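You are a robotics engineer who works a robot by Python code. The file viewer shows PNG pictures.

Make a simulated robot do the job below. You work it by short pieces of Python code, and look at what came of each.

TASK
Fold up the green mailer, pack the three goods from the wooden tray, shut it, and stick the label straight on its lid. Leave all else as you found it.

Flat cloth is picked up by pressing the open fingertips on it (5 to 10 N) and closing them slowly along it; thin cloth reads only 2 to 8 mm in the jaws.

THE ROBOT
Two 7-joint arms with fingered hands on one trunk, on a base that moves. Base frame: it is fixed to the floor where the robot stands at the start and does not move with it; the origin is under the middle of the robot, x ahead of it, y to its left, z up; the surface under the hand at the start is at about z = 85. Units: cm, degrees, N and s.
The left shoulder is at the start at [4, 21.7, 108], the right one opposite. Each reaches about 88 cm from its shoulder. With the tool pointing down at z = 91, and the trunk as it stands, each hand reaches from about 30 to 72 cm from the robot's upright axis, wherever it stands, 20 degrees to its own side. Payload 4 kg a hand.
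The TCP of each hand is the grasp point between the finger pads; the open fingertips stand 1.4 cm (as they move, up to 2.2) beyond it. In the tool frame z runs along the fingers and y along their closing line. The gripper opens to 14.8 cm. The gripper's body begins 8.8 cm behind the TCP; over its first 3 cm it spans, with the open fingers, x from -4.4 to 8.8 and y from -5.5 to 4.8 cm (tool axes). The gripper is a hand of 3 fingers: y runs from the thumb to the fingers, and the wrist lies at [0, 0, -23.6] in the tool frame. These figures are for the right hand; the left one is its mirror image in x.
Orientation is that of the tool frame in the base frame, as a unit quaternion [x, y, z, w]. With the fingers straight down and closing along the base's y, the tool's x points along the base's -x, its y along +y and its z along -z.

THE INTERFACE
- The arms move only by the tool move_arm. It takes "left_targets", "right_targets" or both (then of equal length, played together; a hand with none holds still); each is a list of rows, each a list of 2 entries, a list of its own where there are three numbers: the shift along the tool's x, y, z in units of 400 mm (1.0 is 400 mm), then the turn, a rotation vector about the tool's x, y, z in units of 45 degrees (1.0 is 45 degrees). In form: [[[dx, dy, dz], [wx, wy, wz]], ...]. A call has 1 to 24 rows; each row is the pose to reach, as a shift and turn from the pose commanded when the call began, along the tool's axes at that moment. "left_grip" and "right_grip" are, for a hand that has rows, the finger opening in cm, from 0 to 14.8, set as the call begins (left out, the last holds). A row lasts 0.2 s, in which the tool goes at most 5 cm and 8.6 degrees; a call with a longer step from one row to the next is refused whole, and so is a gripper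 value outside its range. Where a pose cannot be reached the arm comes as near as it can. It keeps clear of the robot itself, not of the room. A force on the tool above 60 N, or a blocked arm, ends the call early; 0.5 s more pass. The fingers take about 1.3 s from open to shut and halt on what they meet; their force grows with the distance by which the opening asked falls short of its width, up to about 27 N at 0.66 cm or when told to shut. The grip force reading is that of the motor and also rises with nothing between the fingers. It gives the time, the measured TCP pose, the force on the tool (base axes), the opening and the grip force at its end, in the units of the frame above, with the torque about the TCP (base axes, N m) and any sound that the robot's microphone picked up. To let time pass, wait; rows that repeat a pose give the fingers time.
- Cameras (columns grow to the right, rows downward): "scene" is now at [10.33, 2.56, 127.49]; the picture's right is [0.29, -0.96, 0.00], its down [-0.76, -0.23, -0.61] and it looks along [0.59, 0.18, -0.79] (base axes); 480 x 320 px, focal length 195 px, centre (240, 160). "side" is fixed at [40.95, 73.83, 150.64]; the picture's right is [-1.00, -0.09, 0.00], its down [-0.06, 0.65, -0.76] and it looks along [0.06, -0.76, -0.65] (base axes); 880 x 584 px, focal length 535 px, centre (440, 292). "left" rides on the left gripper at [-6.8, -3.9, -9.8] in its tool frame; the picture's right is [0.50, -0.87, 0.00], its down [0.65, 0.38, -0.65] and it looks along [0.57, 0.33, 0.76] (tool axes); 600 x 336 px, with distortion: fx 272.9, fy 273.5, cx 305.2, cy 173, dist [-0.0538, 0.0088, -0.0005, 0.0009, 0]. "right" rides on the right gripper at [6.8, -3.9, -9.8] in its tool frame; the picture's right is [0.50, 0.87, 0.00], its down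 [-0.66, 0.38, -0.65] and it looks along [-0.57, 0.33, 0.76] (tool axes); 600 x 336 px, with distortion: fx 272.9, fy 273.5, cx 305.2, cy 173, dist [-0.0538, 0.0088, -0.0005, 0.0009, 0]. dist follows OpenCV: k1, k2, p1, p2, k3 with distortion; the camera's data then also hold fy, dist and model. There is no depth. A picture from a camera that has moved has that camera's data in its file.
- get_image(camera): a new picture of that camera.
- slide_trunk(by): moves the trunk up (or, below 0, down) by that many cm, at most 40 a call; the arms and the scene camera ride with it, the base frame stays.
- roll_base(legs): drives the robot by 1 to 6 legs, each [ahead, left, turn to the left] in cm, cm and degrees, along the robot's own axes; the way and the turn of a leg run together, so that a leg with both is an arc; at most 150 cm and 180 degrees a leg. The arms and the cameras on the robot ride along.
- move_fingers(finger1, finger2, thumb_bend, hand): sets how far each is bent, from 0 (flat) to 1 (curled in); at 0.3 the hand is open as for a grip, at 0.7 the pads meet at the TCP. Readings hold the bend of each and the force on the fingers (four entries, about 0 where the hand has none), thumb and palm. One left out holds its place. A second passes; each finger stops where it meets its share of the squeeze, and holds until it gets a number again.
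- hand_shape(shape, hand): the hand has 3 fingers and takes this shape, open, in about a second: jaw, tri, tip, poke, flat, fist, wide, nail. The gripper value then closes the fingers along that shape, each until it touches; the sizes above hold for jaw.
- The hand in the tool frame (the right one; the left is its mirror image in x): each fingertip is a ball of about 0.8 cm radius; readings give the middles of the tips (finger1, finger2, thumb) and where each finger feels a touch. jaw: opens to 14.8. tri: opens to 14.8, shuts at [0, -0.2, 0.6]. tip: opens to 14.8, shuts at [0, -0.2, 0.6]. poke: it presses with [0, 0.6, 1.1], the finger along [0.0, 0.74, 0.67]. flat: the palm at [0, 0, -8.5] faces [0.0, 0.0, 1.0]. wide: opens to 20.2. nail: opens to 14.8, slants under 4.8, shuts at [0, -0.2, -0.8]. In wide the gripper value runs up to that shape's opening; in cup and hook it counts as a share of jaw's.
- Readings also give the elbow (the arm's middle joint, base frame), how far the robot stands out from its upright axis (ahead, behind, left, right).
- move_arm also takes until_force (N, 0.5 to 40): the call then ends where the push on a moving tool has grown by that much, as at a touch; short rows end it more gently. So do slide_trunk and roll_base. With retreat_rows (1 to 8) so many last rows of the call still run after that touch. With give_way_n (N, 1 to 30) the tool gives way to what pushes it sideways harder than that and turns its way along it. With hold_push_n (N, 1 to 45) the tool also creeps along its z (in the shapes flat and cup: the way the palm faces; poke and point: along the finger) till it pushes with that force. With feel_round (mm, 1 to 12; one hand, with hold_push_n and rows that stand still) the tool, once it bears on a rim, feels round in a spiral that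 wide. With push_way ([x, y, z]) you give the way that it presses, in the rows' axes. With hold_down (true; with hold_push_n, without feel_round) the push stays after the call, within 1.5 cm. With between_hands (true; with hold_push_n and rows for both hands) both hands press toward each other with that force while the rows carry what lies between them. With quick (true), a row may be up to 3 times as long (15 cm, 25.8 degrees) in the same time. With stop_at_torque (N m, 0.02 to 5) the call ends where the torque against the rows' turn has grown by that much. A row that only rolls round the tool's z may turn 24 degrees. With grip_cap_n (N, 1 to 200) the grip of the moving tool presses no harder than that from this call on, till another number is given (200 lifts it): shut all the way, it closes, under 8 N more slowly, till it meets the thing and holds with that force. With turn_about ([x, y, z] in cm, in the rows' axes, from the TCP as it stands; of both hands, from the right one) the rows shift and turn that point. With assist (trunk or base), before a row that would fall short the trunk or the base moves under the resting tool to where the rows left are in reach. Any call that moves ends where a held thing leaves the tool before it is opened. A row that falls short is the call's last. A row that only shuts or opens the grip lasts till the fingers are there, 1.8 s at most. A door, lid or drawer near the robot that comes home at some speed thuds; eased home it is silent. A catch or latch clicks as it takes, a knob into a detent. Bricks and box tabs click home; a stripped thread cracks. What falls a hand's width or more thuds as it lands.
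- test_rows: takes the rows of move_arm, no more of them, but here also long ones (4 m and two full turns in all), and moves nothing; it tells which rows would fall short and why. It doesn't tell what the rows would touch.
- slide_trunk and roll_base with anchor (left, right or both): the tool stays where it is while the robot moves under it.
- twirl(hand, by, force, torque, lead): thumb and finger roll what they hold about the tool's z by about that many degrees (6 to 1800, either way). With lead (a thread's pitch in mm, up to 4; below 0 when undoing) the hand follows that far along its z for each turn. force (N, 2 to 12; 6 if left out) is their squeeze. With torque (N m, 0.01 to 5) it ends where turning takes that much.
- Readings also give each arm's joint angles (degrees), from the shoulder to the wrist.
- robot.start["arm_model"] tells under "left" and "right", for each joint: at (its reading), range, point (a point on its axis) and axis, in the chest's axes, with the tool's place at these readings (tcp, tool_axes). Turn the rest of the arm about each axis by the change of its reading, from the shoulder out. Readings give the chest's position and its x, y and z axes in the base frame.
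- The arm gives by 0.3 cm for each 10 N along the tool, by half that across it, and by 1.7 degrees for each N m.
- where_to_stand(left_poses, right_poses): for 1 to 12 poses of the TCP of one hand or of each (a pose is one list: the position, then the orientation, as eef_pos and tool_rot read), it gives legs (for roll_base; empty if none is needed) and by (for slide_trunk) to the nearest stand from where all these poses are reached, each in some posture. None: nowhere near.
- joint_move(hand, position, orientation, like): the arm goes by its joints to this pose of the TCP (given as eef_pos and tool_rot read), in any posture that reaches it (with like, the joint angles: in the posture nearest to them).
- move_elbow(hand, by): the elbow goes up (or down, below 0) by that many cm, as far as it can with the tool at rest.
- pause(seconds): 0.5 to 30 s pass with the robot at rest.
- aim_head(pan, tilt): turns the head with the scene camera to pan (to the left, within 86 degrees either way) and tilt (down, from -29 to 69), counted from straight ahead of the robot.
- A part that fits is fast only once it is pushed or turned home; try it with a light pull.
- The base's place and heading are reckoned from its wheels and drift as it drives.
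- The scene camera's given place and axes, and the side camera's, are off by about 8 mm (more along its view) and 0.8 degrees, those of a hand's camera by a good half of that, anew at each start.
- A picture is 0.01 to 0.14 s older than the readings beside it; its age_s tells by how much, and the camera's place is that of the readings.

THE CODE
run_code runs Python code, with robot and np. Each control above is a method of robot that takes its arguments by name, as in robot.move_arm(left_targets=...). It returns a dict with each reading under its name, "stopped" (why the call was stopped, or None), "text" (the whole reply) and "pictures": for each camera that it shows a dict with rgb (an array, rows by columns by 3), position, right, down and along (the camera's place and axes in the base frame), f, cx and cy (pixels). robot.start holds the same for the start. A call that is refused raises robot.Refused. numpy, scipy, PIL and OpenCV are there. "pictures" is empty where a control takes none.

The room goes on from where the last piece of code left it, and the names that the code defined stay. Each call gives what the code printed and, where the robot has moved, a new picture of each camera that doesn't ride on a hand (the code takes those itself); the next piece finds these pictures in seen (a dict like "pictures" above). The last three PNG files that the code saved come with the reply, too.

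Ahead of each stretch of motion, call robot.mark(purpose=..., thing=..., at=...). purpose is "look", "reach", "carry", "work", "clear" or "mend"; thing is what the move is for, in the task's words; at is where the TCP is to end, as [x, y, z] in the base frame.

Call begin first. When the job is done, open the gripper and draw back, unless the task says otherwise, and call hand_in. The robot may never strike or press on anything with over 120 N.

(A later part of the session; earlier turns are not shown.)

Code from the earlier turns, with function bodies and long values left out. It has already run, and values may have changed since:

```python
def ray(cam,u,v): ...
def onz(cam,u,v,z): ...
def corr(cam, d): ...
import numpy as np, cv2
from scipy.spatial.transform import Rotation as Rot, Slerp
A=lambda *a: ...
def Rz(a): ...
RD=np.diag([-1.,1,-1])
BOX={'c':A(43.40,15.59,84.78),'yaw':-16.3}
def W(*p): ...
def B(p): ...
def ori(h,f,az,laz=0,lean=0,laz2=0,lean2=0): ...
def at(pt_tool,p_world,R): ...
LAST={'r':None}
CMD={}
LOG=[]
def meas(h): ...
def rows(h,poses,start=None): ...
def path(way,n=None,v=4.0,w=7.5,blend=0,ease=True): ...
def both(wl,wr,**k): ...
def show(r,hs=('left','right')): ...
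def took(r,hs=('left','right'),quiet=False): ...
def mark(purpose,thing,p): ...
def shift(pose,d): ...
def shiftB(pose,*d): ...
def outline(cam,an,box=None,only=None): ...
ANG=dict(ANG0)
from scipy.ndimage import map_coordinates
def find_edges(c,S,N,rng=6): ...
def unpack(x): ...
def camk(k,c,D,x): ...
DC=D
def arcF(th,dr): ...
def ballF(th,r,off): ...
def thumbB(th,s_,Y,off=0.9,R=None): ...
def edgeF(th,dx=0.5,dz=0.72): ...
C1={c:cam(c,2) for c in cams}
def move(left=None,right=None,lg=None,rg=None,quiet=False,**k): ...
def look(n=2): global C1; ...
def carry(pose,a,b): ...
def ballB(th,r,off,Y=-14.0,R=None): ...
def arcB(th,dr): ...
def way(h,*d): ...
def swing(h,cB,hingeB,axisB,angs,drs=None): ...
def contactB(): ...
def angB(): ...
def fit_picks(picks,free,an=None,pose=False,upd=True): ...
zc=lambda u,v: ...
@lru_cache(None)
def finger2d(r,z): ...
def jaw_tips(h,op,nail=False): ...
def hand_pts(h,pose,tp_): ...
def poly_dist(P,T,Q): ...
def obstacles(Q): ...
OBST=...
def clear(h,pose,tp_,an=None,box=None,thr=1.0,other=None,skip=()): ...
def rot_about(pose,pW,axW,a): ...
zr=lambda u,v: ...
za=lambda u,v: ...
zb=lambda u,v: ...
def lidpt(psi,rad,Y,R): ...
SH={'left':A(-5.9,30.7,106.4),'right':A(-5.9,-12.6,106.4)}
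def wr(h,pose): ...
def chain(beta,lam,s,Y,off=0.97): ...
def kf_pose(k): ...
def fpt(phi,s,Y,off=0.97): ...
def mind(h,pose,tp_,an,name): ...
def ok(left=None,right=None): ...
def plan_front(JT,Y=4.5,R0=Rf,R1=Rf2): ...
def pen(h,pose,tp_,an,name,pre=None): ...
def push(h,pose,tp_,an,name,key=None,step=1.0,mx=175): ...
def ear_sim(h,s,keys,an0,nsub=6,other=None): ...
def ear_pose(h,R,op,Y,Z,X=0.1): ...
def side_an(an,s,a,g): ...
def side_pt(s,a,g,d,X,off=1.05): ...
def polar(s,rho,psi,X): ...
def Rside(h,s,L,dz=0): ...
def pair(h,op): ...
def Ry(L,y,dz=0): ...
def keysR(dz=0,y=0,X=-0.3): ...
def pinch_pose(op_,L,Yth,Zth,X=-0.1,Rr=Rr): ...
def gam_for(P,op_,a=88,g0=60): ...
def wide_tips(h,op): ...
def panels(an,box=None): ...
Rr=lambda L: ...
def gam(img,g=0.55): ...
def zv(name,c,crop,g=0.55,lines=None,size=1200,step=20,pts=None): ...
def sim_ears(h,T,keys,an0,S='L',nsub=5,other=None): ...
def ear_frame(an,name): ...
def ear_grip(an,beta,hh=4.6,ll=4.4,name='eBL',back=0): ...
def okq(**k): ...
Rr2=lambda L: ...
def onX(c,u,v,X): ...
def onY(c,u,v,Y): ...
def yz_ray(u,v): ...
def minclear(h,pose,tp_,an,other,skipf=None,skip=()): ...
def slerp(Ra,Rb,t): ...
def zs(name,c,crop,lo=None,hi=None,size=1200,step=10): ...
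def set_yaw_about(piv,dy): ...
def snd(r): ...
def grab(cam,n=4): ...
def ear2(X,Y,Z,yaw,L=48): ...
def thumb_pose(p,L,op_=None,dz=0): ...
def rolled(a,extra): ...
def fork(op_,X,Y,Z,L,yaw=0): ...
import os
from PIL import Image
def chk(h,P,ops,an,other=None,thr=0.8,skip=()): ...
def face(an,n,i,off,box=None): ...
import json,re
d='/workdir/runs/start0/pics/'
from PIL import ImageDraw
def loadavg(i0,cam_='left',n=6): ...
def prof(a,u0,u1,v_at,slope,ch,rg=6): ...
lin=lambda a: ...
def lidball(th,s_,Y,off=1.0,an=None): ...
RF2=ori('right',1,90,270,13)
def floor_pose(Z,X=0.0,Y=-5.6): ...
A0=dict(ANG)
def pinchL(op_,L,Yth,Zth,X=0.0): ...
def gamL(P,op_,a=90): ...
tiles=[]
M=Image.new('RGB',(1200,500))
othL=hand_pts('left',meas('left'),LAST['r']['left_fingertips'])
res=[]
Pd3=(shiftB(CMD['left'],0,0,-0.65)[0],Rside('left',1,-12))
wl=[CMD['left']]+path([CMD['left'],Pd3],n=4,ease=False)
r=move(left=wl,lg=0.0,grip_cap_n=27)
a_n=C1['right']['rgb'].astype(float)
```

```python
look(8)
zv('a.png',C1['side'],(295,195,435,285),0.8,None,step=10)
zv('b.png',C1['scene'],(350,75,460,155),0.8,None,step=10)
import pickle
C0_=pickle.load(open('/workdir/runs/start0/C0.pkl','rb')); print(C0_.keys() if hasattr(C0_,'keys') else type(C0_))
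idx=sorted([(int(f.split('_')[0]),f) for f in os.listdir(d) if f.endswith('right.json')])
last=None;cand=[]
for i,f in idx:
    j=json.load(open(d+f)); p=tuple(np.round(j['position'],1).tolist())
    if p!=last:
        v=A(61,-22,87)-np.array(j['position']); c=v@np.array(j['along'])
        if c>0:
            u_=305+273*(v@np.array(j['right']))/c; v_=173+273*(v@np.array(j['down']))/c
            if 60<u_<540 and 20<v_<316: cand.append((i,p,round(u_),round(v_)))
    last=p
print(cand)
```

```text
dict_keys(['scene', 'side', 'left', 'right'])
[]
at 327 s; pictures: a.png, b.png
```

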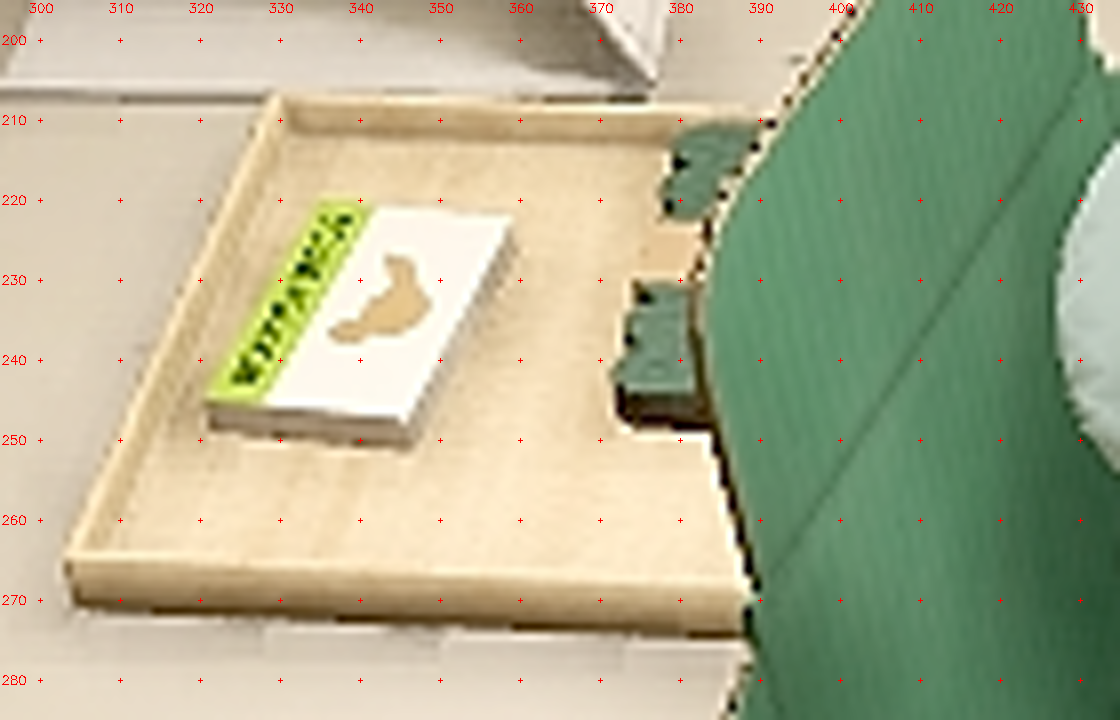

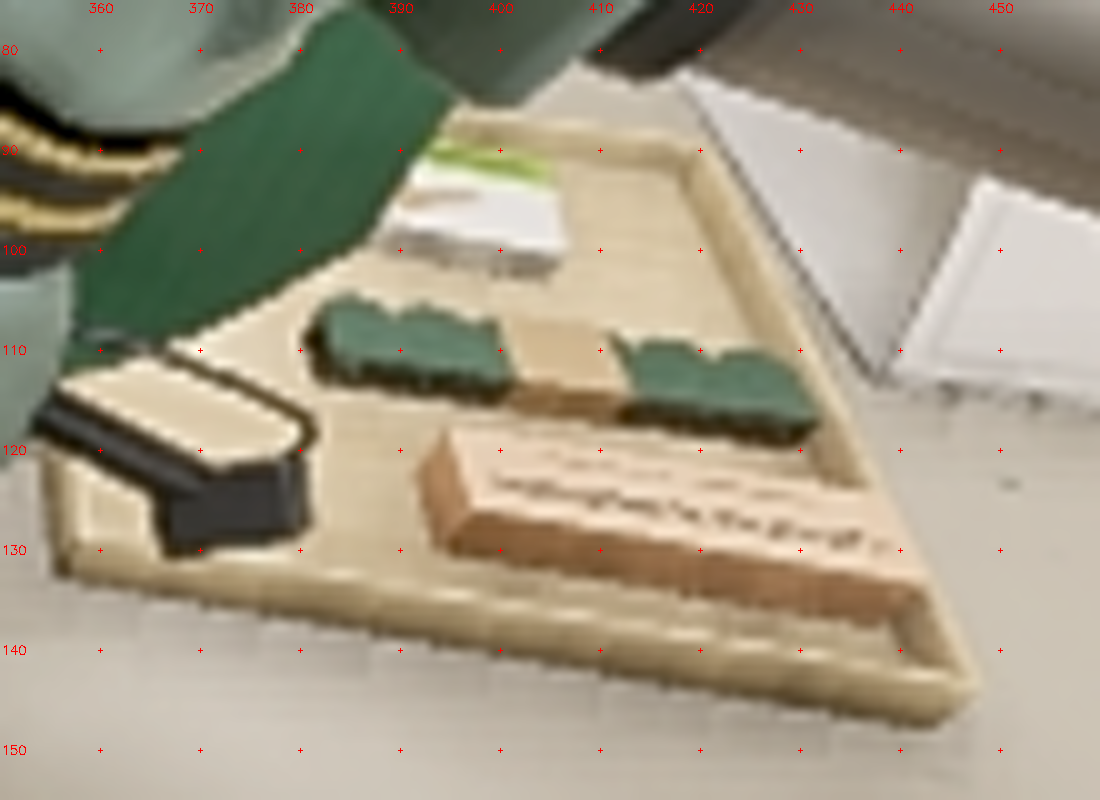

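```python
fs=sorted(os.listdir(d))
def loadcam(i0,cam_,n=6):
    ids=[i for i,f in sorted([(int(f.split('_')[0]),f) for f in fs if f.endswith(cam_+'.json')]) if i>=i0][:n]
    j=json.load(open(d+'%03d_%s.json'%(ids[0],cam_)))
    rgb=np.mean([np.array(Image.open(d+'%03d_%s.png'%(i,cam_)).convert('RGB'),float) for i in ids],0).round().astype(np.uint8)
    c={k:(np.array(v,float) if isinstance(v,list) else v) for k,v in j.items()}; c['rgb']=rgb
    return corr(c,DC[cam_]),ids
cS,ids=loadcam(1574,'side',14); print(ids)
zv('a.png',cS,(295,195,445,285),0.9,None,step=10)
cG,ids=loadcam(1,'scene',1); print(ids,cG['position'])
print({k:C0_[k]['position'] for k in C0_})
zv('b.png',C0_['scene'],(300,60,480,220),0.9,None,step=10)
```

```text
[1584, 1593, 1594, 1595, 1596, 1597, 1598, 1599, 1600, 1620, 1621, 1626, 1631, 1632]
[1] [ 11.02   2.9  126.33]
{'scene': array([ 10.33,   2.56, 127.49]), 'side': array([ 40.95,  73.83, 150.64]), 'left': array([ 44.03,  32.82, 112.73]), 'right': array([ 38.41,  -2.52, 117.38])}
at 327 s; pictures: a.png, b.png
```

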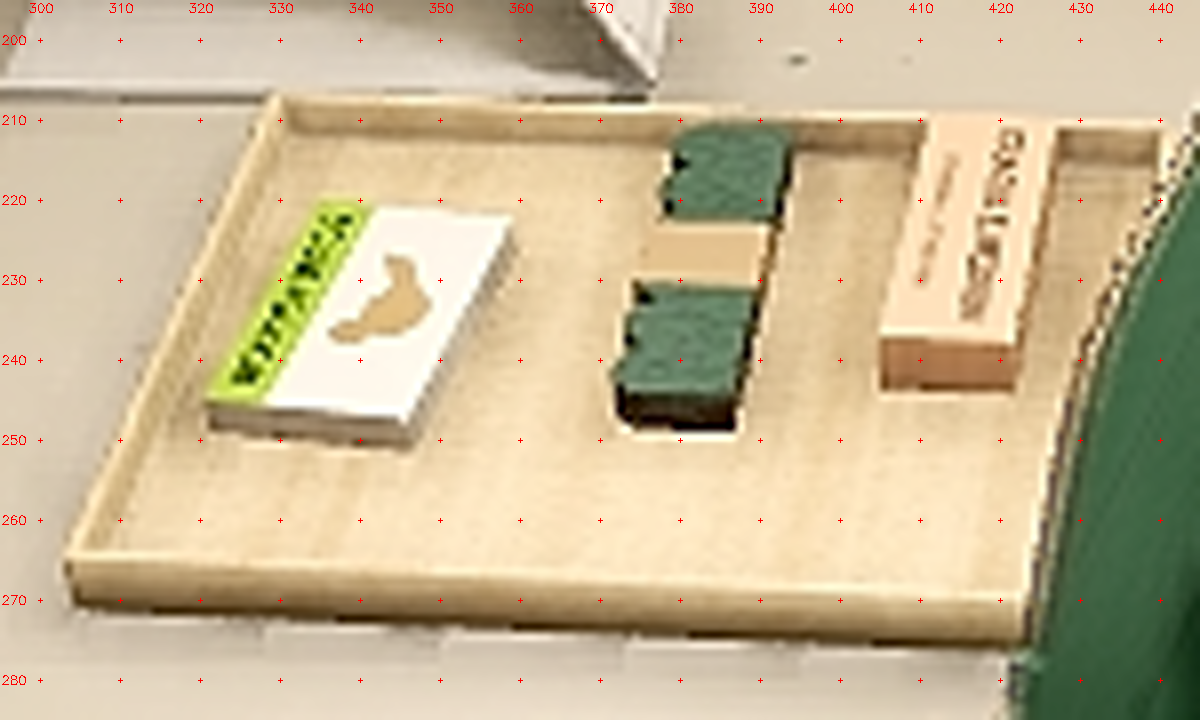

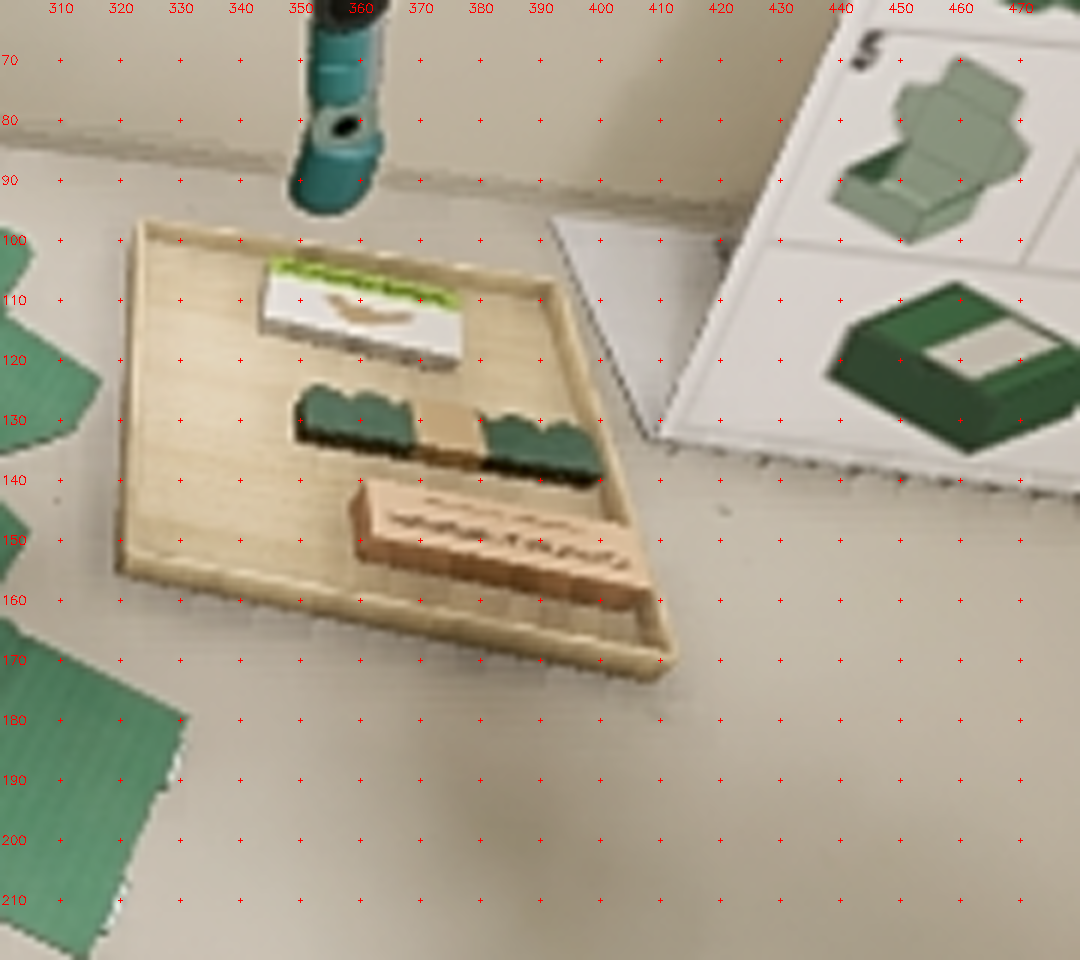

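```python
s0=corr(C0_['scene'],DC['scene']); sn=C1['scene']
def tr(*obs):
    M=np.zeros((3,3)); b_=np.zeros(3); rs=[]
    for c,uv in obs:
        v=ray(c,*uv); v=np.array(v[-1] if isinstance(v,tuple) else v,float); v/=np.linalg.norm(v); Pm=np.eye(3)-np.outer(v,v); M+=Pm; b_+=Pm@c['position']; rs.append((c['position'],Pm))
    p=np.linalg.solve(M,b_); return p.round(2),[round(float(np.linalg.norm(Pm@(p-o))),2) for o,Pm in rs]
G={}
for nm,a,b_,c in [('or FL',(405,237),(361.3,140.3),(394.8,117.8)),('or NL',(422,237.8),(361.8,149.8),(397.5,126)),('or NLb',(422,244),(359.5,153.3),(394.5,130)),('or NR',(427.5,210),(408,158.5),(443,133.5)),('or FR',(411.3,209.3),(403.5,147.5),(437,124)),
  ('bi FL',(320.8,244.8),(345,102.5),None),('bi NL',(345.3,247.3),(343.8,112.5),None),('bi NLb',(346,251),(343.3,115.3),None),('bi NR',(359,222),(376.8,119.3),(406.5,101)),('bi FR',(335.5,219.8),(376.8,108.5),(405.3,91)),
  ('he NL',(387.5,244),(350.3,131),(382.5,111)),('he NLb',(387,249),(349.5,133.7),(381.5,113.7)),('he NR',(393.7,212),(400.5,138.5),(432,117)),('band NL',(390,230.7),(369,134),(401.5,113.3)),('band FL',(374.3,230),(368.7,126.5),(399.7,106.8)),
  ('tray FL',(303,265),(322.5,96.5),None),('tray FR',(329,206.7),(392.7,106.7),(421,89))]:
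    o=[(cS,a),(s0,b_)]+([(sn,c)] if c else []); G[nm]=tr(*o); print(nm,*G[nm])
```

```text
or FL [ 55.8  -18.06  87.19] [0.04, 0.01, 0.05]
or NL [ 52.19 -18.01  87.2 ] [0.06, 0.09, 0.08]
or NLb [ 52.27 -18.11  85.64] [0.02, 0.09, 0.09]
or NR [ 52.13 -28.87  87.29] [0.1, 0.13, 0.12]
or FR [ 55.7  -28.41  87.49] [0.18, 0.12, 0.14]
bi FL [ 72.92 -14.49  86.86] [0.05, 0.05]
bi NL [ 67.66 -14.05  86.75] [0.01, 0.01]
bi NLb [ 67.71 -14.32  85.65] [0.0, 0.0]
bi NR [ 66.7  -23.56  86.72] [0.13, 0.18, 0.25]
bi FR [ 72.07 -24.07  86.89] [0.04, 0.15, 0.12]
he NL [ 59.1  -15.55  86.84] [0.16, 0.12, 0.24]
he NLb [ 59.39 -15.85  85.54] [0.02, 0.14, 0.13]
he NR [ 59.87 -28.78  86.65] [0.08, 0.15, 0.1]
band NL [ 59.38 -20.67  86.77] [0.11, 0.13, 0.18]
band FL [ 62.86 -20.94  86.63] [0.08, 0.11, 0.15]
tray FL [74.62 -7.34 86.83] [0.03, 0.03]
tray FR [ 74.77 -29.3   86.83] [0.08, 0.15, 0.14]
at 327 s; pictures: none, as the robot has not moved
```

```python
seen_=set()
for l in LOG:
    for h_ in ('left','right'):
        k=(h_,l[h_+'_shape'],round(l[h_+'_opening']))
        if l[h_+'_shape'] not in('wide',) and k not in seen_:
            seen_.add(k); print(l['t'],k,l[h_+'_opening'],l[h_+'_bend'],l[h_+'_fingertips'])
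RV=lambda az: Rz(az)@RD
def quat(R): return Rot.from_matrix(R).as_quat().round(4).tolist()
Rw=Rz(90)@RD
print(Rw@A(0,-1,0))
P=[[68.7,-19.0,87.2]+quat(Rz(85)@RD),[60.3,-22.2,87.2]+quat(Rz(93)@RD),[53,-23.3,87.3]+quat(Rz(90)@RD),list(map(float,W(0,0,2)))+quat(Rz(78)@RD)]
print(robot.where_to_stand(right_poses=P)['text'])
cS2=C1['side']
for uv in [(637,272),(645,261),(665,256),(705,255),(640,300),(645,335),(660,360),(690,385),(730,395)]:
    print(uv,onz(cS,*uv,93.0).round(1))
for uv in [(513,130),(545,290),(580,470),(600,570)]: print('edge',onz(cS,*uv,85).round(1))
```

```text
2.1 ('left', 'jaw', 15) 14.81 [0.3, 0.3, 0.3] [[-7.1, 4.09, 0.58], [7.07, 4.11, 0.58], [-0.02, -8.16, 0.58]]
2.1 ('right', 'jaw', 15) 14.79 [0.3, 0.3, 0.3] [[7.14, 4.08, 0.63], [-7.08, 4.04, 0.64], [0.05, -8.22, 0.55]]
3.0 ('left', 'nail', 15) 14.81 [0.3, 0.3, 0.3] [[-7.1, 4.09, 0.58], [7.07, 4.11, 0.58], [-0.02, -8.16, 0.58]]
6.7 ('left', 'nail', 4) 4.24 [0.62, 0.62, 0.51] [[-2.56, 1.48, -0.8], [2.55, 1.6, -0.79], [0.0, -3.03, -0.8]]
6.7 ('right', 'jaw', 1) 0.57 [0.69, 0.69, 0.68] [[0.75, 0.47, 0.52], [-0.76, 0.57, 0.53], [-0.11, -0.99, 0.58]]
12.7 ('right', 'jaw', 0) 0.48 [0.68, 0.69, 0.69] [[0.86, 0.54, 0.57], [-0.87, 0.57, 0.62], [-0.05, -1.11, 0.59]]
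17.3 ('right', 'jaw', 14) 13.96 [0.32, 0.32, 0.32] [[6.83, 3.88, 0.61], [-6.8, 3.83, 0.62], [0.01, -7.81, 0.59]]
33.5 ('right', 'poke', 0) 0.0 [0.78, 0.78, 0.93] [[1.62, 0.91, -3.13], [-1.62, 0.91, -3.11], [0.04, 0.37, 0.52]]
44.1 ('left', 'nail', 9) 9.34 [0.45, 0.45, 0.45] [[-4.74, 2.78, 0.54], [4.78, 2.76, 0.64], [-0.04, -5.56, 0.55]]
47.6 ('left', 'nail', 10) 9.68 [0.44, 0.45, 0.44] [[-4.88, 2.7, 0.54], [4.78, 2.76, 0.64], [-0.04, -5.56, 0.55]]
49.1 ('left', 'nail', 8) 7.92 [0.5, 0.49, 0.47] [[-3.97, 2.26, 0.56], [4.12, 2.4, 0.51], [0.02, -4.99, 0.63]]
80.4 ('left', 'nail', 11) 10.88 [0.41, 0.4, 0.41] [[-5.34, 3.07, 0.65], [5.41, 3.14, 0.6], [0.05, -6.3, 0.54]]
105.5 ('right', 'jaw', 6) 5.62 [0.55, 0.55, 0.55] [[3.12, 1.81, 0.53], [-3.13, 1.79, 0.61], [-0.02, -3.59, 0.57]]
134.8 ('right', 'fingers', 4) 4.45 [0.57, 0.61, 0.52] [[2.85, 1.58, 0.65], [-2.09, 1.22, 0.56], [0.08, -3.67, 0.31]]
163.9 ('right', 'fingers', 6) 6.12 [0.53, 0.45, 0.48] [[3.33, 2.11, 0.51], [-4.58, 2.78, 0.55], [0.01, -4.68, 0.48]]
164.9 ('right', 'fingers', 8) 8.11 [0.44, 0.46, 0.44] [[4.96, 2.74, 0.46], [-4.5, 2.54, 0.6], [0.0, -5.43, 0.6]]
168.7 ('right', 'fingers', 7) 7.41 [0.48, 0.45, 0.47] [[4.19, 2.71, 0.14], [-4.67, 2.69, 0.46], [0.07, -5.06, 0.67]]
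178.2 ('left', 'fingers', 15) 15.3 [0.24, 0.04, 0.07] [[-7.75, 4.4, 0.26], [9.47, 5.54, -1.22], [0.0, -10.41, -0.74]]
180.7 ('left', 'fingers', 13) 13.2 [0.34, 0.04, 0.15] [[-6.46, 3.57, 0.81], [9.47, 5.54, -1.22], [0.01, -9.71, -0.28]]
183.6 ('left', 'fingers', 10) 9.9 [0.36, 0.04, 0.3] [[-6.09, 3.49, 0.61], [9.47, 5.54, -1.22], [-0.03, -6.07, 1.25]]
184.7 ('left', 'fingers', 8) 8.24 [0.4, 0.04, 0.31] [[-5.38, 3.13, 0.74], [9.47, 5.54, -1.22], [-0.01, -4.9, 1.52]]
187.5 ('left', 'fingers', 7) 6.81 [0.43, 0.04, 0.32] [[-4.95, 2.82, 0.82], [9.47, 5.54, -1.22], [0.01, -3.85, 1.5]]
189.1 ('left', 'fingers', 5) 5.13 [0.5, 0.04, 0.67] [[-3.93, 2.11, 0.8], [9.47, 5.54, -1.22], [-0.01, -3.37, 1.38]]
228.8 ('right', 'fingers', 1) 1.26 [0.69, 0.63, 0.65] [[1.01, 1.22, -0.03], [-1.71, 0.97, 0.58], [-0.02, -1.35, 0.22]]
280.8 ('right', 'fingers', 14) 13.82 [0.24, 0.38, 0.26] [[7.72, 4.42, 0.23], [-5.8, 3.37, 0.88], [0.03, -8.79, 0.41]]
[ 1. -0.  0.]
legs: [[15.0, 0.0, 0.0], [0.0, 0.0, 30.0]]
by: 0.0
(637, 272) [12.6 -2.1 93. ]
(645, 261) [10.5 -5.5 93. ]
(665, 256) [ 6.6 -7.3 93. ]
(705, 255) [-0.7 -8.2 93. ]
(640, 300) [13.6  5.4 93. ]
(645, 335) [14.5 13.7 93. ]
(660, 360) [13.4 18.7 93. ]
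(690, 385) [10.3 23.2 93. ]
(730, 395) [ 5.4 24.5 93. ]
edge [ 31.8 -79.7  85. ]
edge [27.3 -5.6 85. ]
edge [25.1 32.6 85. ]
edge [24.3 45.6 85. ]
at 327 s; pictures: scene, side
```

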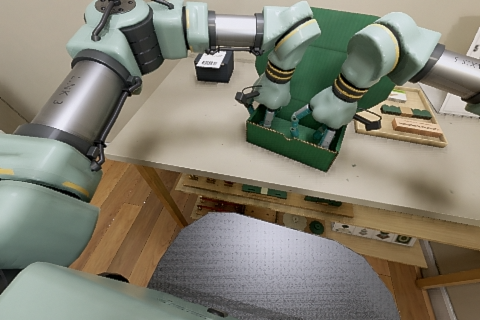

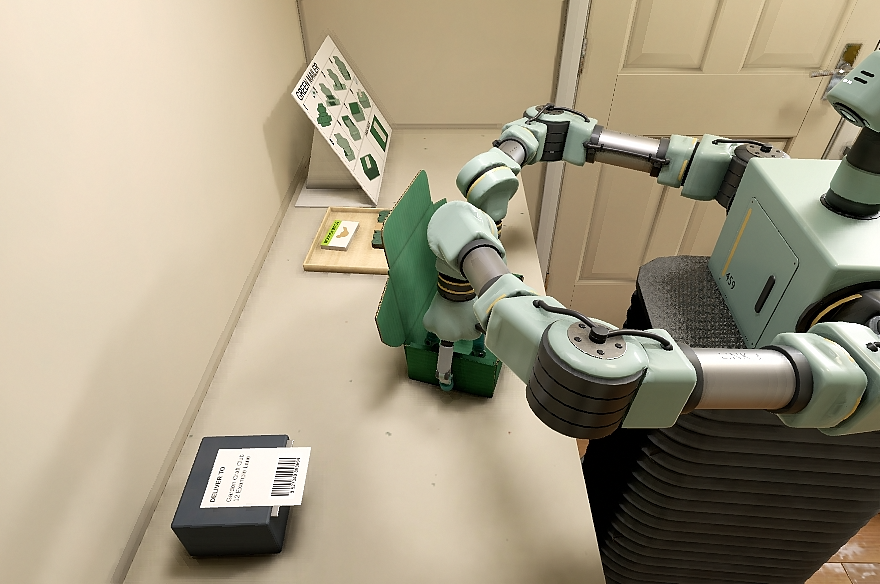

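```python
ANG.update(oL=90,sL=88,iL=92,F=88,Bk=86.5,lid=-8.5)
OBST['tray']=(A(62.0,-18.4,85.3),0,A(12.8,11,0.25))
for nm,c,hs in (('rimN',A(49.4,-18.4,86),A(0.3,11,0.87)),('rimF',A(74.45,-18.4,86),A(0.3,11,0.87)),('rimL',A(62,-7.6,86),A(12.8,0.3,0.87)),('rimR',A(62,-29.1,86),A(12.8,0.3,0.87))): OBST[nm]=(c,0,hs)
OBST.pop('goods',None)
OBST['orange']=(A(53.95,-23.35,86.4),-0.5,A(1.8,5.35,0.83)); OBST['hedge']=(A(61.2,-22.2,86.15),3.3,A(1.75,6.6,0.62)); OBST['bird']=(A(69.85,-19.05,86.2),-5.5,A(2.68,4.78,0.6))
OBST['card']=(A(74,-48,100),0,A(9,15,15))
def oriW(h_,f,az,laz=0,L=0): return ori(h_,f,az-BOX['yaw'],laz-BOX['yaw'],L)
Rbird=oriW('right',2,-5.5,174.5,30)
mLm,mRm=meas('left'),meas('right')
L1=(mLm[0]+A(0,0,0.1),CMD['left'][1]); R1=(mRm[0]+A(0,0,0.1),CMD['right'][1])
L2=(W(0,10.15,10.2),Rside('left',1,2)); R2=(W(0,-3.9,10.5),RF2)
la=[L1]*2+path([L1,(W(0,10.1,5.5),Rside('left',1,-6)),L2],n=4); ra=[R1]*2+path([R1,R2],n=4)
for i,(p,q) in enumerate(zip(la,ra)):
    o=hand_pts('right',q,wide_tips('right',5)); print(i,clear('left',p,wide_tips('left',3.8),ANG,thr=0.6,other=o),'|',clear('right',q,wide_tips('right',5),ANG,thr=0.6))
RLs=ori('left',0,175,90,55); opS=7.8; TS=wide_tips('left',opS)
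LS=at(TS[0],W(8.0,22.5,16),RLs); print('LS',B(LS[0]),LS[0],B(LS[0]+np.array(TS)@RLs.T).round(1).tolist())
LSpre=shift(LS,A(-6,0,0))
RS=(A(55.5,-21,96.5),Rbird); RSpre=shift(RS,A(-6,0,0))
lb,rb=both([L2,(W(0.5,15,14),slerp(L2[1],RLs,0.3)),LSpre],[R2,(W(-1,-10,14.5),slerp(RF2,Rbird,0.25)),(W(0,-21,14),slerp(RF2,Rbird,0.65)),RSpre],blend=2.5,v=4,w=7.5)
print(len(lb)); chk('left',lb,[opS]*len(lb),ANG,thr=1.5); chk('right',rb,[min(12.8,5+2.2*(i+1)) for i in range(len(rb))],ANG,thr=1.5)
print(clear('left',LS,TS,ANG,thr=3),'|',clear('right',RS,wide_tips('right',12.8),ANG,thr=3))
print(robot.test_rows(left_targets=rows('left',[L2,lb[len(lb)//2],LSpre]),right_targets=rows('right',[R2,rb[len(lb)//2],RSpre]))['text'])
```

```text
0 f0_tip/base 0.0 f1_tip/base 0.0 f0_dist/base 0.3 f1_dist/base 0.3 f0_tip/table 0.4 f1_tip/table 0.4 f0_tip/iL 0.5 f1_tip/iL 0.5 | f0_tip/base 0.1 f2_tip/base 0.2 f0_dist/base 0.5 f0_tip/table 0.5 f2_dist/base 0.5 f2_tip/table 0.5
1 f0_tip/base 0.0 f1_tip/base 0.0 f0_dist/base 0.3 f1_dist/base 0.3 f0_tip/table 0.4 f1_tip/table 0.4 f0_tip/iL 0.5 f1_tip/iL 0.5 | f0_tip/base 0.1 f2_tip/base 0.2 f0_dist/base 0.5 f0_tip/table 0.5 f2_dist/base 0.5 f2_tip/table 0.5
2 f0_tip/iL 0.4 f1_tip/iL 0.4 | 
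3 f0_tip/iL 0.3 f1_tip/iL 0.3 f0_dist/iL 0.6 f1_dist/iL 0.6 | 
4 f0_tip/iL 0.5 f1_tip/iL 0.5 f0_tip/sL 0.5 f1_tip/sL 0.5 | 
5  | 
LS [12.68 22.76 16.68] [ 58.62  28.77 101.68] [[8.0, 22.5, 16.0], [14.7, 19.8, 19.8], [15.4, 24.5, 13.2]]
10
0 [ 0.1 11.1 11. ] 7.8 wr 52.3 
1 [ 0.3 12.9 12.4] 7.8 wr 52.5 
2 [ 0.6 14.6 13.6] 7.8 wr 53.2 
3 [ 1.3 15.8 14.3] 7.8 wr 54.4 
4 [ 2.3 16.9 14.8] 7.8 wr 55.9 
5 [ 3.3 17.9 15.2] 7.8 wr 57.7 
6 [ 4.3 18.9 15.6] 7.8 wr 59.7 f1_dist/dL 1.2 f1_tip/dL 1.2
7 [ 5.3 19.9 16. ] 7.8 wr 61.8 f1_tip/dL 0.9 f1_dist/dL 1.2
8 [ 6.3 20.9 16.4] 7.8 wr 64.1 
9 [ 6.8 21.5 16.7] 7.8 wr 65.4 
0 [-0.3 -5.6 11.6] 7.2 wr 47.7 
1 [-0.8 -8.7 13.6] 9.4 wr 45.7 
2 [ -0.8 -12.2  14.4] 11.6 wr 43.5 
3 [ -0.5 -15.9  14.2] 12.8 wr 41.3 f2_tip/dR 1.4
4 [ -0.  -19.6  14. ] 12.8 wr 39.1 
5 [  2.4 -22.2  13.6] 12.8 wr 39.3 
6 [  5.7 -23.8  13. ] 12.8 wr 40.9 
7 [  9.  -25.4  12.4] 12.8 wr 42.6 
8 [ 12.3 -26.9  11.8] 12.8 wr 44.4 
9 [ 14.1 -27.8  11.5] 12.8 wr 45.5 
 | 
every row is in reach
left fingertips at the last pose, as now bent (base frame): [[52.0, 28.7, 101.9], [52.7, 28.2, 102.4], [53.6, 29.0, 100.5]]
right fingertips at the last pose, as now bent (base frame): [[48.0, -23.8, 94.9], [48.5, -18.2, 94.9], [52.5, -21.4, 97.3]]
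at 327 s; pictures: scene, side
```

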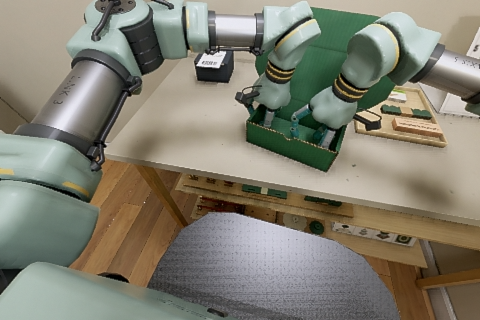

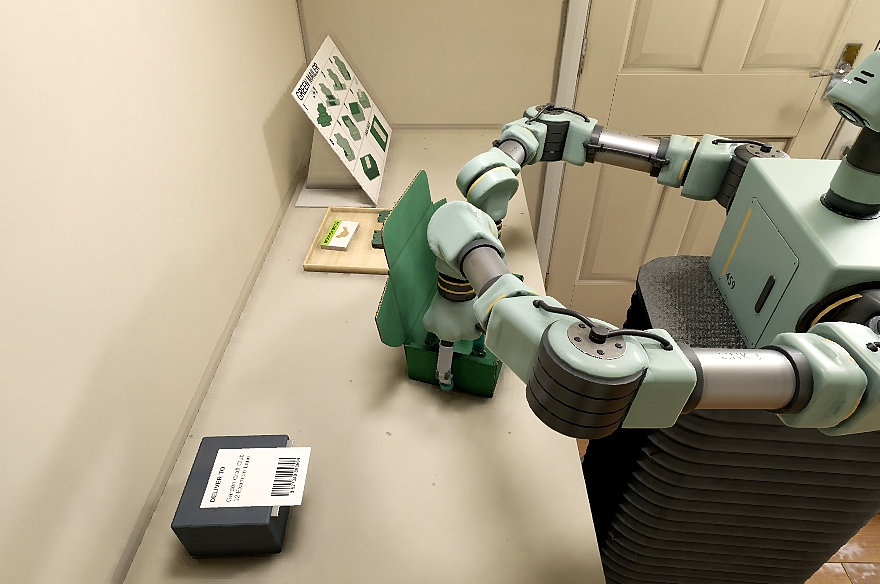

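```python
mark('clear','green mailer',L2[0])
r=move(left=path([CMD['left'],L1],n=2,ease=False),right=path([CMD['right'],R1],n=2,ease=False)); snd(r)
la=[L1]+path([L1,(W(0,10.1,5.5),Rside('left',1,-6)),L2],n=4); ra=[R1]*2+path([R1,R2],n=3)
r=move(left=la,right=ra,lg=3.8); snd(r)
look(3)
zv('a.png',C1['scene'],(220,60,370,180),0.6,outline(C1['scene'],ANG),step=10)
zv('b.png',C1['right'],(0,0,600,336),0.6,None)
```

```text
t 328.0 stopped: None
  left tcpB [0.3  9.93 2.11] F_B [0.71 0.05 1.4 ] open 1.82 gf 26.9 ff [0.1, 0.0, 0.1, 0.0, 23.0, 0.0] q [100.4, 17.6, -97.7, 87.4, -126.0, 117.6, 107.5]
     tipsB [[-0.16, 9.32, 1.96], [0.92, 9.23, 1.88], [0.32, 11.43, 2.06]]
  right tcpB [ 0.01 -4.05  2.25] F_B [1.31 2.02 4.2 ] open 5.01 gf 0.1 ff [3.7, 0.1, 0.0, 0.0, 0.0, 0.1] q [92.2, 25.5, -84.4, 99.5, -117.2, 100.1, 85.2]
     tipsB [[-2.92, -5.64, 1.29], [0.06, -0.78, 2.37], [2.89, -5.58, 1.31]]
  + left_touch : [None, None, [0.03, -0.96, 0.27]]
  + right_touch : [[3.23, 1.18, 1.54], None, None]
  + left joints allow a turn about the tool's z of : [280.0, -90.0]
  + right joints allow a turn about the tool's z of : [110.0, -260.0]
   left err [0.16 0.05 0.04] 0.5 elbow [29.47, 38.93, 112.11]
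   right err [ 0.06 -0.1  -0.06] 0.5 elbow [28.41, -25.54, 107.41]
['t: 328.0']
t 330.5 stopped: None
  left tcpB [ 0.04 10.02 10.17] F_B [-0.29  0.86 -1.2 ] open 3.8 gf 0.1 ff [0.1, 0.0, 0.0, 0.0, 0.0, 0.0] q [103.7, 23.7, -87.7, 84.9, -118.0, 120.0, 100.1]
     tipsB [[-2.3, 8.55, 9.61], [2.31, 8.57, 9.63], [0.02, 12.62, 9.51]]
  right tcpB [ 0.01 -4.11 10.32] F_B [ 0.18 -0.37 -0.3 ] open 5.06 gf 0.0 ff [0.0, 0.0, 0.0, 0.0, 0.0, 0.0] q [100.6, 24.7, -82.1, 95.6, -111.6, 106.7, 80.7]
     tipsB [[-2.98, -5.58, 9.31], [0.07, -0.84, 10.47], [2.89, -5.63, 9.35]]
  + left joints allow a turn about the tool's z of : [270.0, -100.0]
  + right joints allow a turn about the tool's z of : [120.0, -250.0]
   left err [ 0.04 -0.13 -0.03] 0.3 elbow [28.32, 42.62, 113.96]
   right err [ 0.01 -0.21 -0.18] 0.4 elbow [27.75, -25.02, 112.47]
['t: 330.5']
at 330 s; pictures: scene, side, a.png, b.png
```

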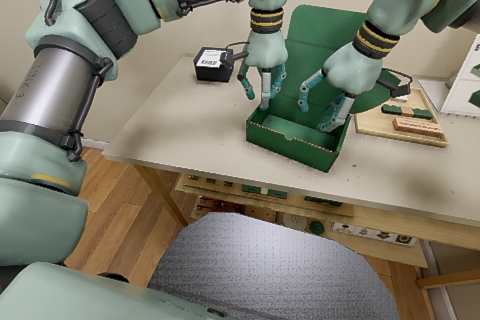

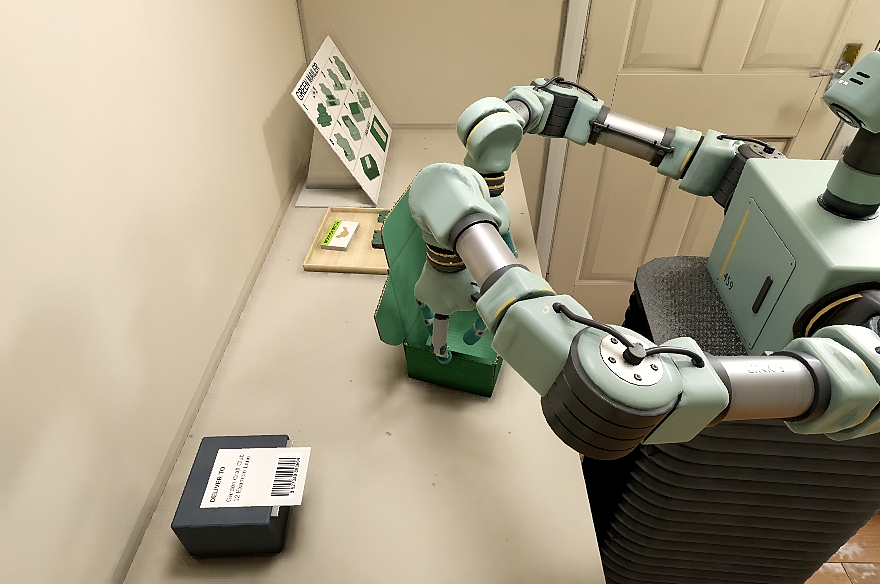

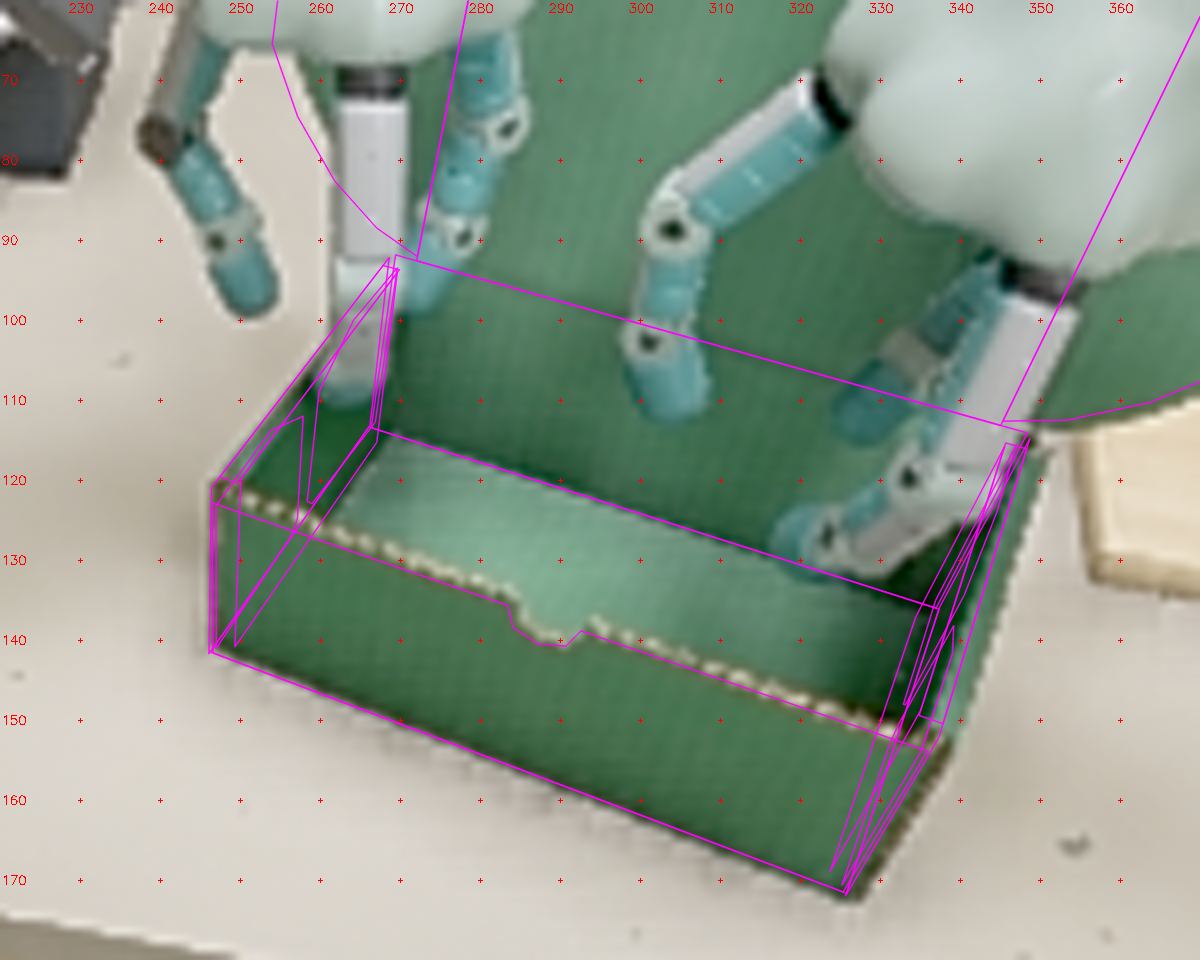

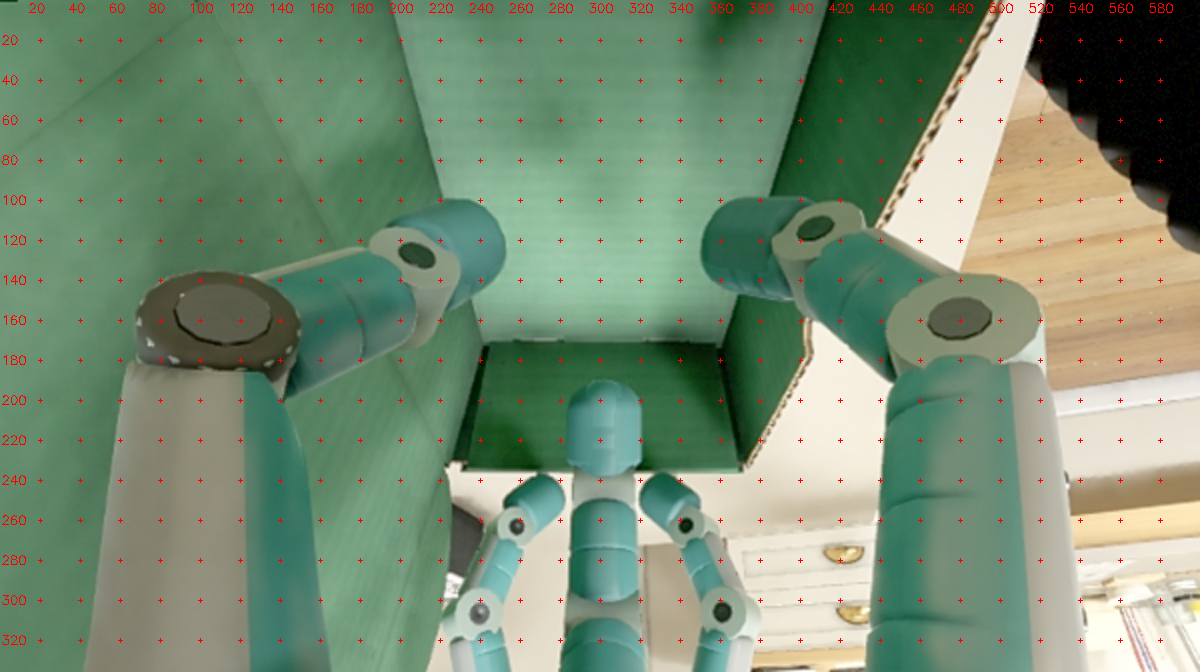

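```python
RLs=ori('left',0,175,102,55)
LS=at(TS[0],W(3.5,24,16),RLs); LSpre=shift(LS,A(-6,0,0))
RS=(A(57,-20.5,96.5),Rbird); RSpre=shift(RS,A(-6,0,0))
lb,rb=both([CMD['left'],(W(0.3,15,14),slerp(L2[1],RLs,0.35)),LSpre],[CMD['right'],(W(-1.5,-10,14.5),slerp(RF2,Rbird,0.25)),(W(-0.7,-21,14),slerp(RF2,Rbird,0.65)),RSpre],blend=2.5,v=4,w=7.5)
chk('left',lb[-4:],[opS]*4,ANG,thr=1.5); print(clear('left',LS,TS,ANG,thr=3),'|',clear('right',RS,wide_tips('right',12.8),ANG,thr=3),ok(left=lb,right=rb))
mark('reach','bird box in the tray',RS[0])
r=move(left=lb,right=rb,lg=opS,rg=12.8,grip_cap_n=12); snd(r)
if not r['stopped']:
    r=took(robot.roll_base(legs=[[6,0,0]])); snd(r); print(r['robot x, y, heading'],r['chest position'])
    CMD['left']=meas('left'); CMD['right']=meas('right'); print(CMD['right'][0],CMD['left'][0])
look(4)
zv('b.png',C1['right'],(0,0,600,336),0.8,None)
```

```text
0 [ 1.3 19.8 16. ] 7.8 wr 54.5 
1 [ 1.6 21.2 16.6] 7.8 wr 56.0 
2 [ 1.9 22.6 17.1] 7.8 wr 57.7 
3 [ 2.1 23.4 17.5] 7.8 wr 58.7 
 |  OK
t 333.0 stopped: None
  left tcpB [ 2.29 23.43 17.63] F_B [-0.22  0.06  0.1 ] open 7.74 gf 0.2 ff [0.0, 0.0, 0.0, 0.1, 0.0, 0.1] q [89.3, 45.2, -64.7, 62.7, -86.0, 110.6, 33.3]
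     tipsB [[-2.09, 22.8, 16.16], [4.05, 20.6, 20.96], [5.3, 25.42, 14.68]]
  right tcpB [ 15.32 -27.12  11.54] F_B [ 0.35  0.28 -0.2 ] open 12.69 gf 0.1 ff [0.0, 0.1, 0.0, 0.1, 0.0, 0.0] q [109.5, 50.1, -97.5, 100.2, -129.4, 93.4, 28.7]
     tipsB [[13.22, -33.62, 9.18], [11.83, -21.28, 9.19], [21.76, -26.33, 14.59]]
  + left joints allow a turn about the tool's z of : [200.0, -140.0]
  + right joints allow a turn about the tool's z of : [170.0, -210.0]
   left err [0.2  0.03 0.16] 0.2 elbow [22.35, 54.95, 106.93]
   right err [-0.16 -0.1   0.04] 0.2 elbow [18.51, -38.55, 114.3]
['t: 333.0']
t 334.8 stopped: None
  left tcpB [ 8.13 24.66 17.59] F_B [ 0.33 -1.06 -0.2 ] open 7.74 gf 0.0 ff [0.0, 0.1, 0.1, 0.0, 0.0, 0.0] q [89.2, 45.4, -64.5, 63.0, -86.0, 110.2, 33.4]
     tipsB [[3.76, 24.04, 16.11], [9.88, 21.82, 20.92], [11.15, 26.65, 14.65]]
  right tcpB [ 21.2  -25.8   11.67] F_B [ 0.17 -0.78  0.4 ] open 12.69 gf 0.1 ff [0.0, 0.0, 0.0, 0.0, 0.0, 0.1] q [109.5, 50.1, -97.4, 100.4, -129.5, 93.5, 28.9]
     tipsB [[19.08, -32.3, 9.31], [17.74, -19.95, 9.33], [27.65, -25.04, 14.72]]
['t: 334.8']
[-3.53, 9.35, -0.5] [-3.19, 9.26, 105.72]
[ 56.85 -20.5   96.67] [ 54.57  31.58 102.59]
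at 335 s; pictures: scene, side, b.png
```

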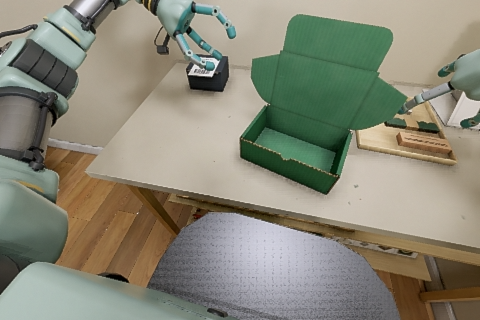

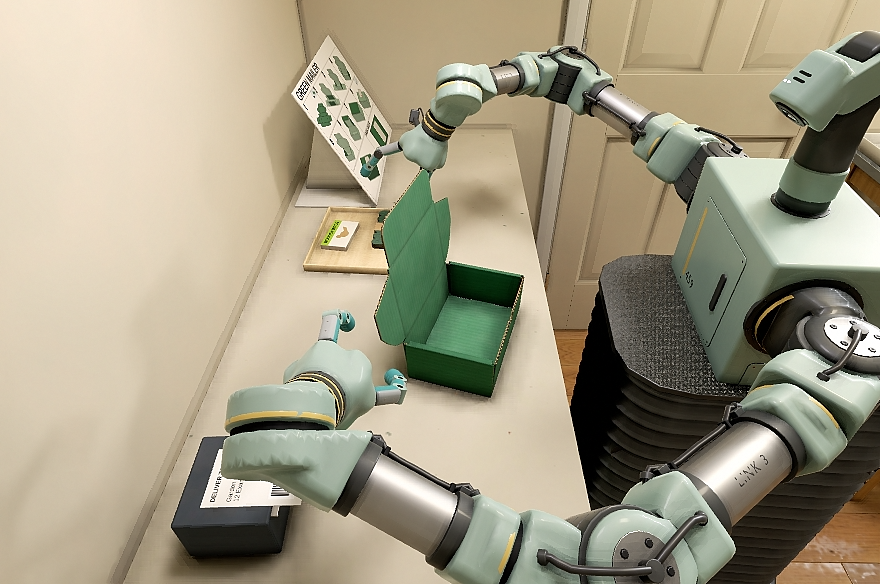

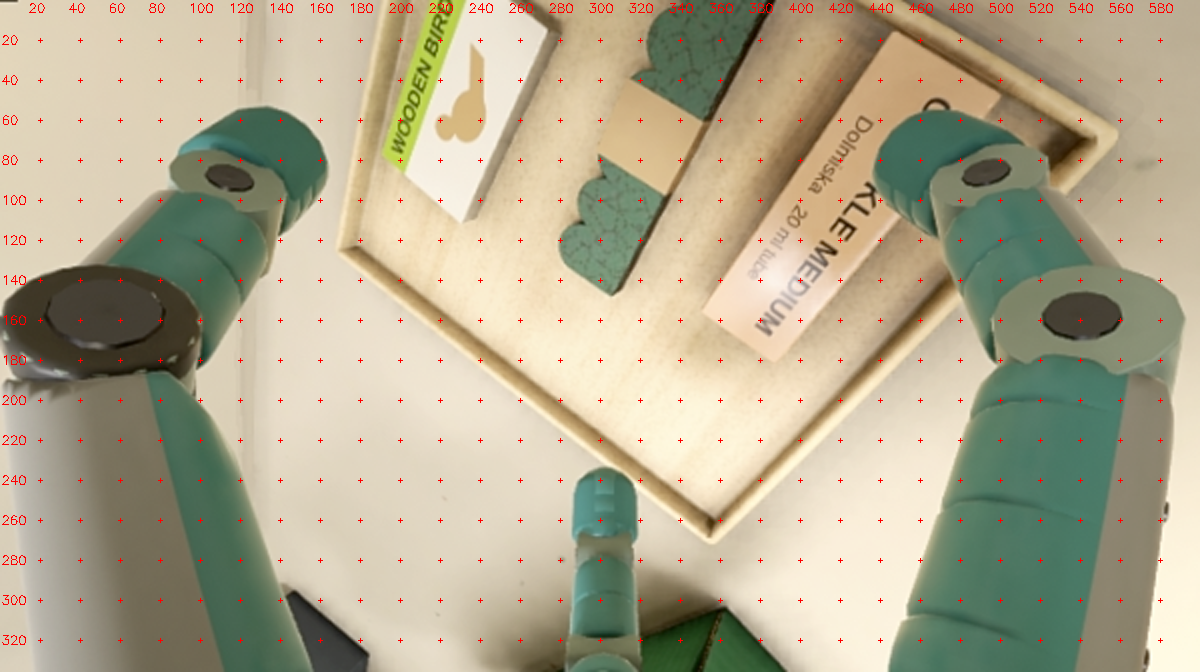

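```python
SH['left']=SH['left']+A(6.25,-0.15,0); SH['right']=SH['right']+A(6.0,0,0)
cr=C1['right']; print(cr['position'])
for nm,uv,z in [('bi FL',(191,79),86.8),('bi NL',(231,111),86.8),('bi NR',(274,14),86.8),('he NL',(305.5,147),86.75),('band NL',(332,97),86.78),('band NR',(350,60),86.78),('band FL',(299,77),86.78),('band FR',(316,38),86.78),('or FL',(351,155),87.25),('or NL',(389,180),87.25),('or FR',(447,16),87.25),('or NR',(501,46),87.25),('tray FL',(169,126),86.85),('tray NL',(356,271),86.85),('tray NR',(559,65),86.85)]:
    print(nm,onz(cr,*uv,z).round(2),G.get(nm,[None])[0])
zv('a.png',C1['side'],(365,160,535,410),0.6,outline(C1['side'],ANG),step=10)
zv('b.png',C1['scene'],(225,5,415,205),0.6,outline(C1['scene'],ANG),step=10)
```

```text
[ 54.85 -27.24 107.21]
bi FL [ 73.12 -14.3   86.8 ] [ 72.92 -14.49  86.86]
bi NL [ 67.71 -14.08  86.8 ] [ 67.66 -14.05  86.75]
bi NR [ 66.9 -23.5  86.8] [ 66.7  -23.56  86.72]
he NL [ 59.62 -15.65  86.75] [ 59.1  -15.55  86.84]
band NL [ 59.73 -20.65  86.78] [ 59.38 -20.67  86.77]
band NR [ 59.9  -23.64  86.78] None
band FL [ 62.89 -20.49  86.78] [ 62.86 -20.94  86.63]
band FR [ 62.97 -23.65  86.78] None
or FL [ 55.94 -17.79  87.25] [ 55.8  -18.06  87.19]
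or NL [ 52.4  -17.94  87.25] [ 52.19 -18.01  87.2 ]
or FR [ 55.93 -28.77  87.25] [ 55.7  -28.41  87.49]
or NR [ 52.41 -28.88  87.25] [ 52.13 -28.87  87.29]
tray FL [74.67 -7.51 86.85] [74.62 -7.34 86.83]
tray NL [49.04 -7.78 86.85] None
tray NR [ 49.23 -29.58  86.85] None
at 335 s; pictures: a.png, b.png
```

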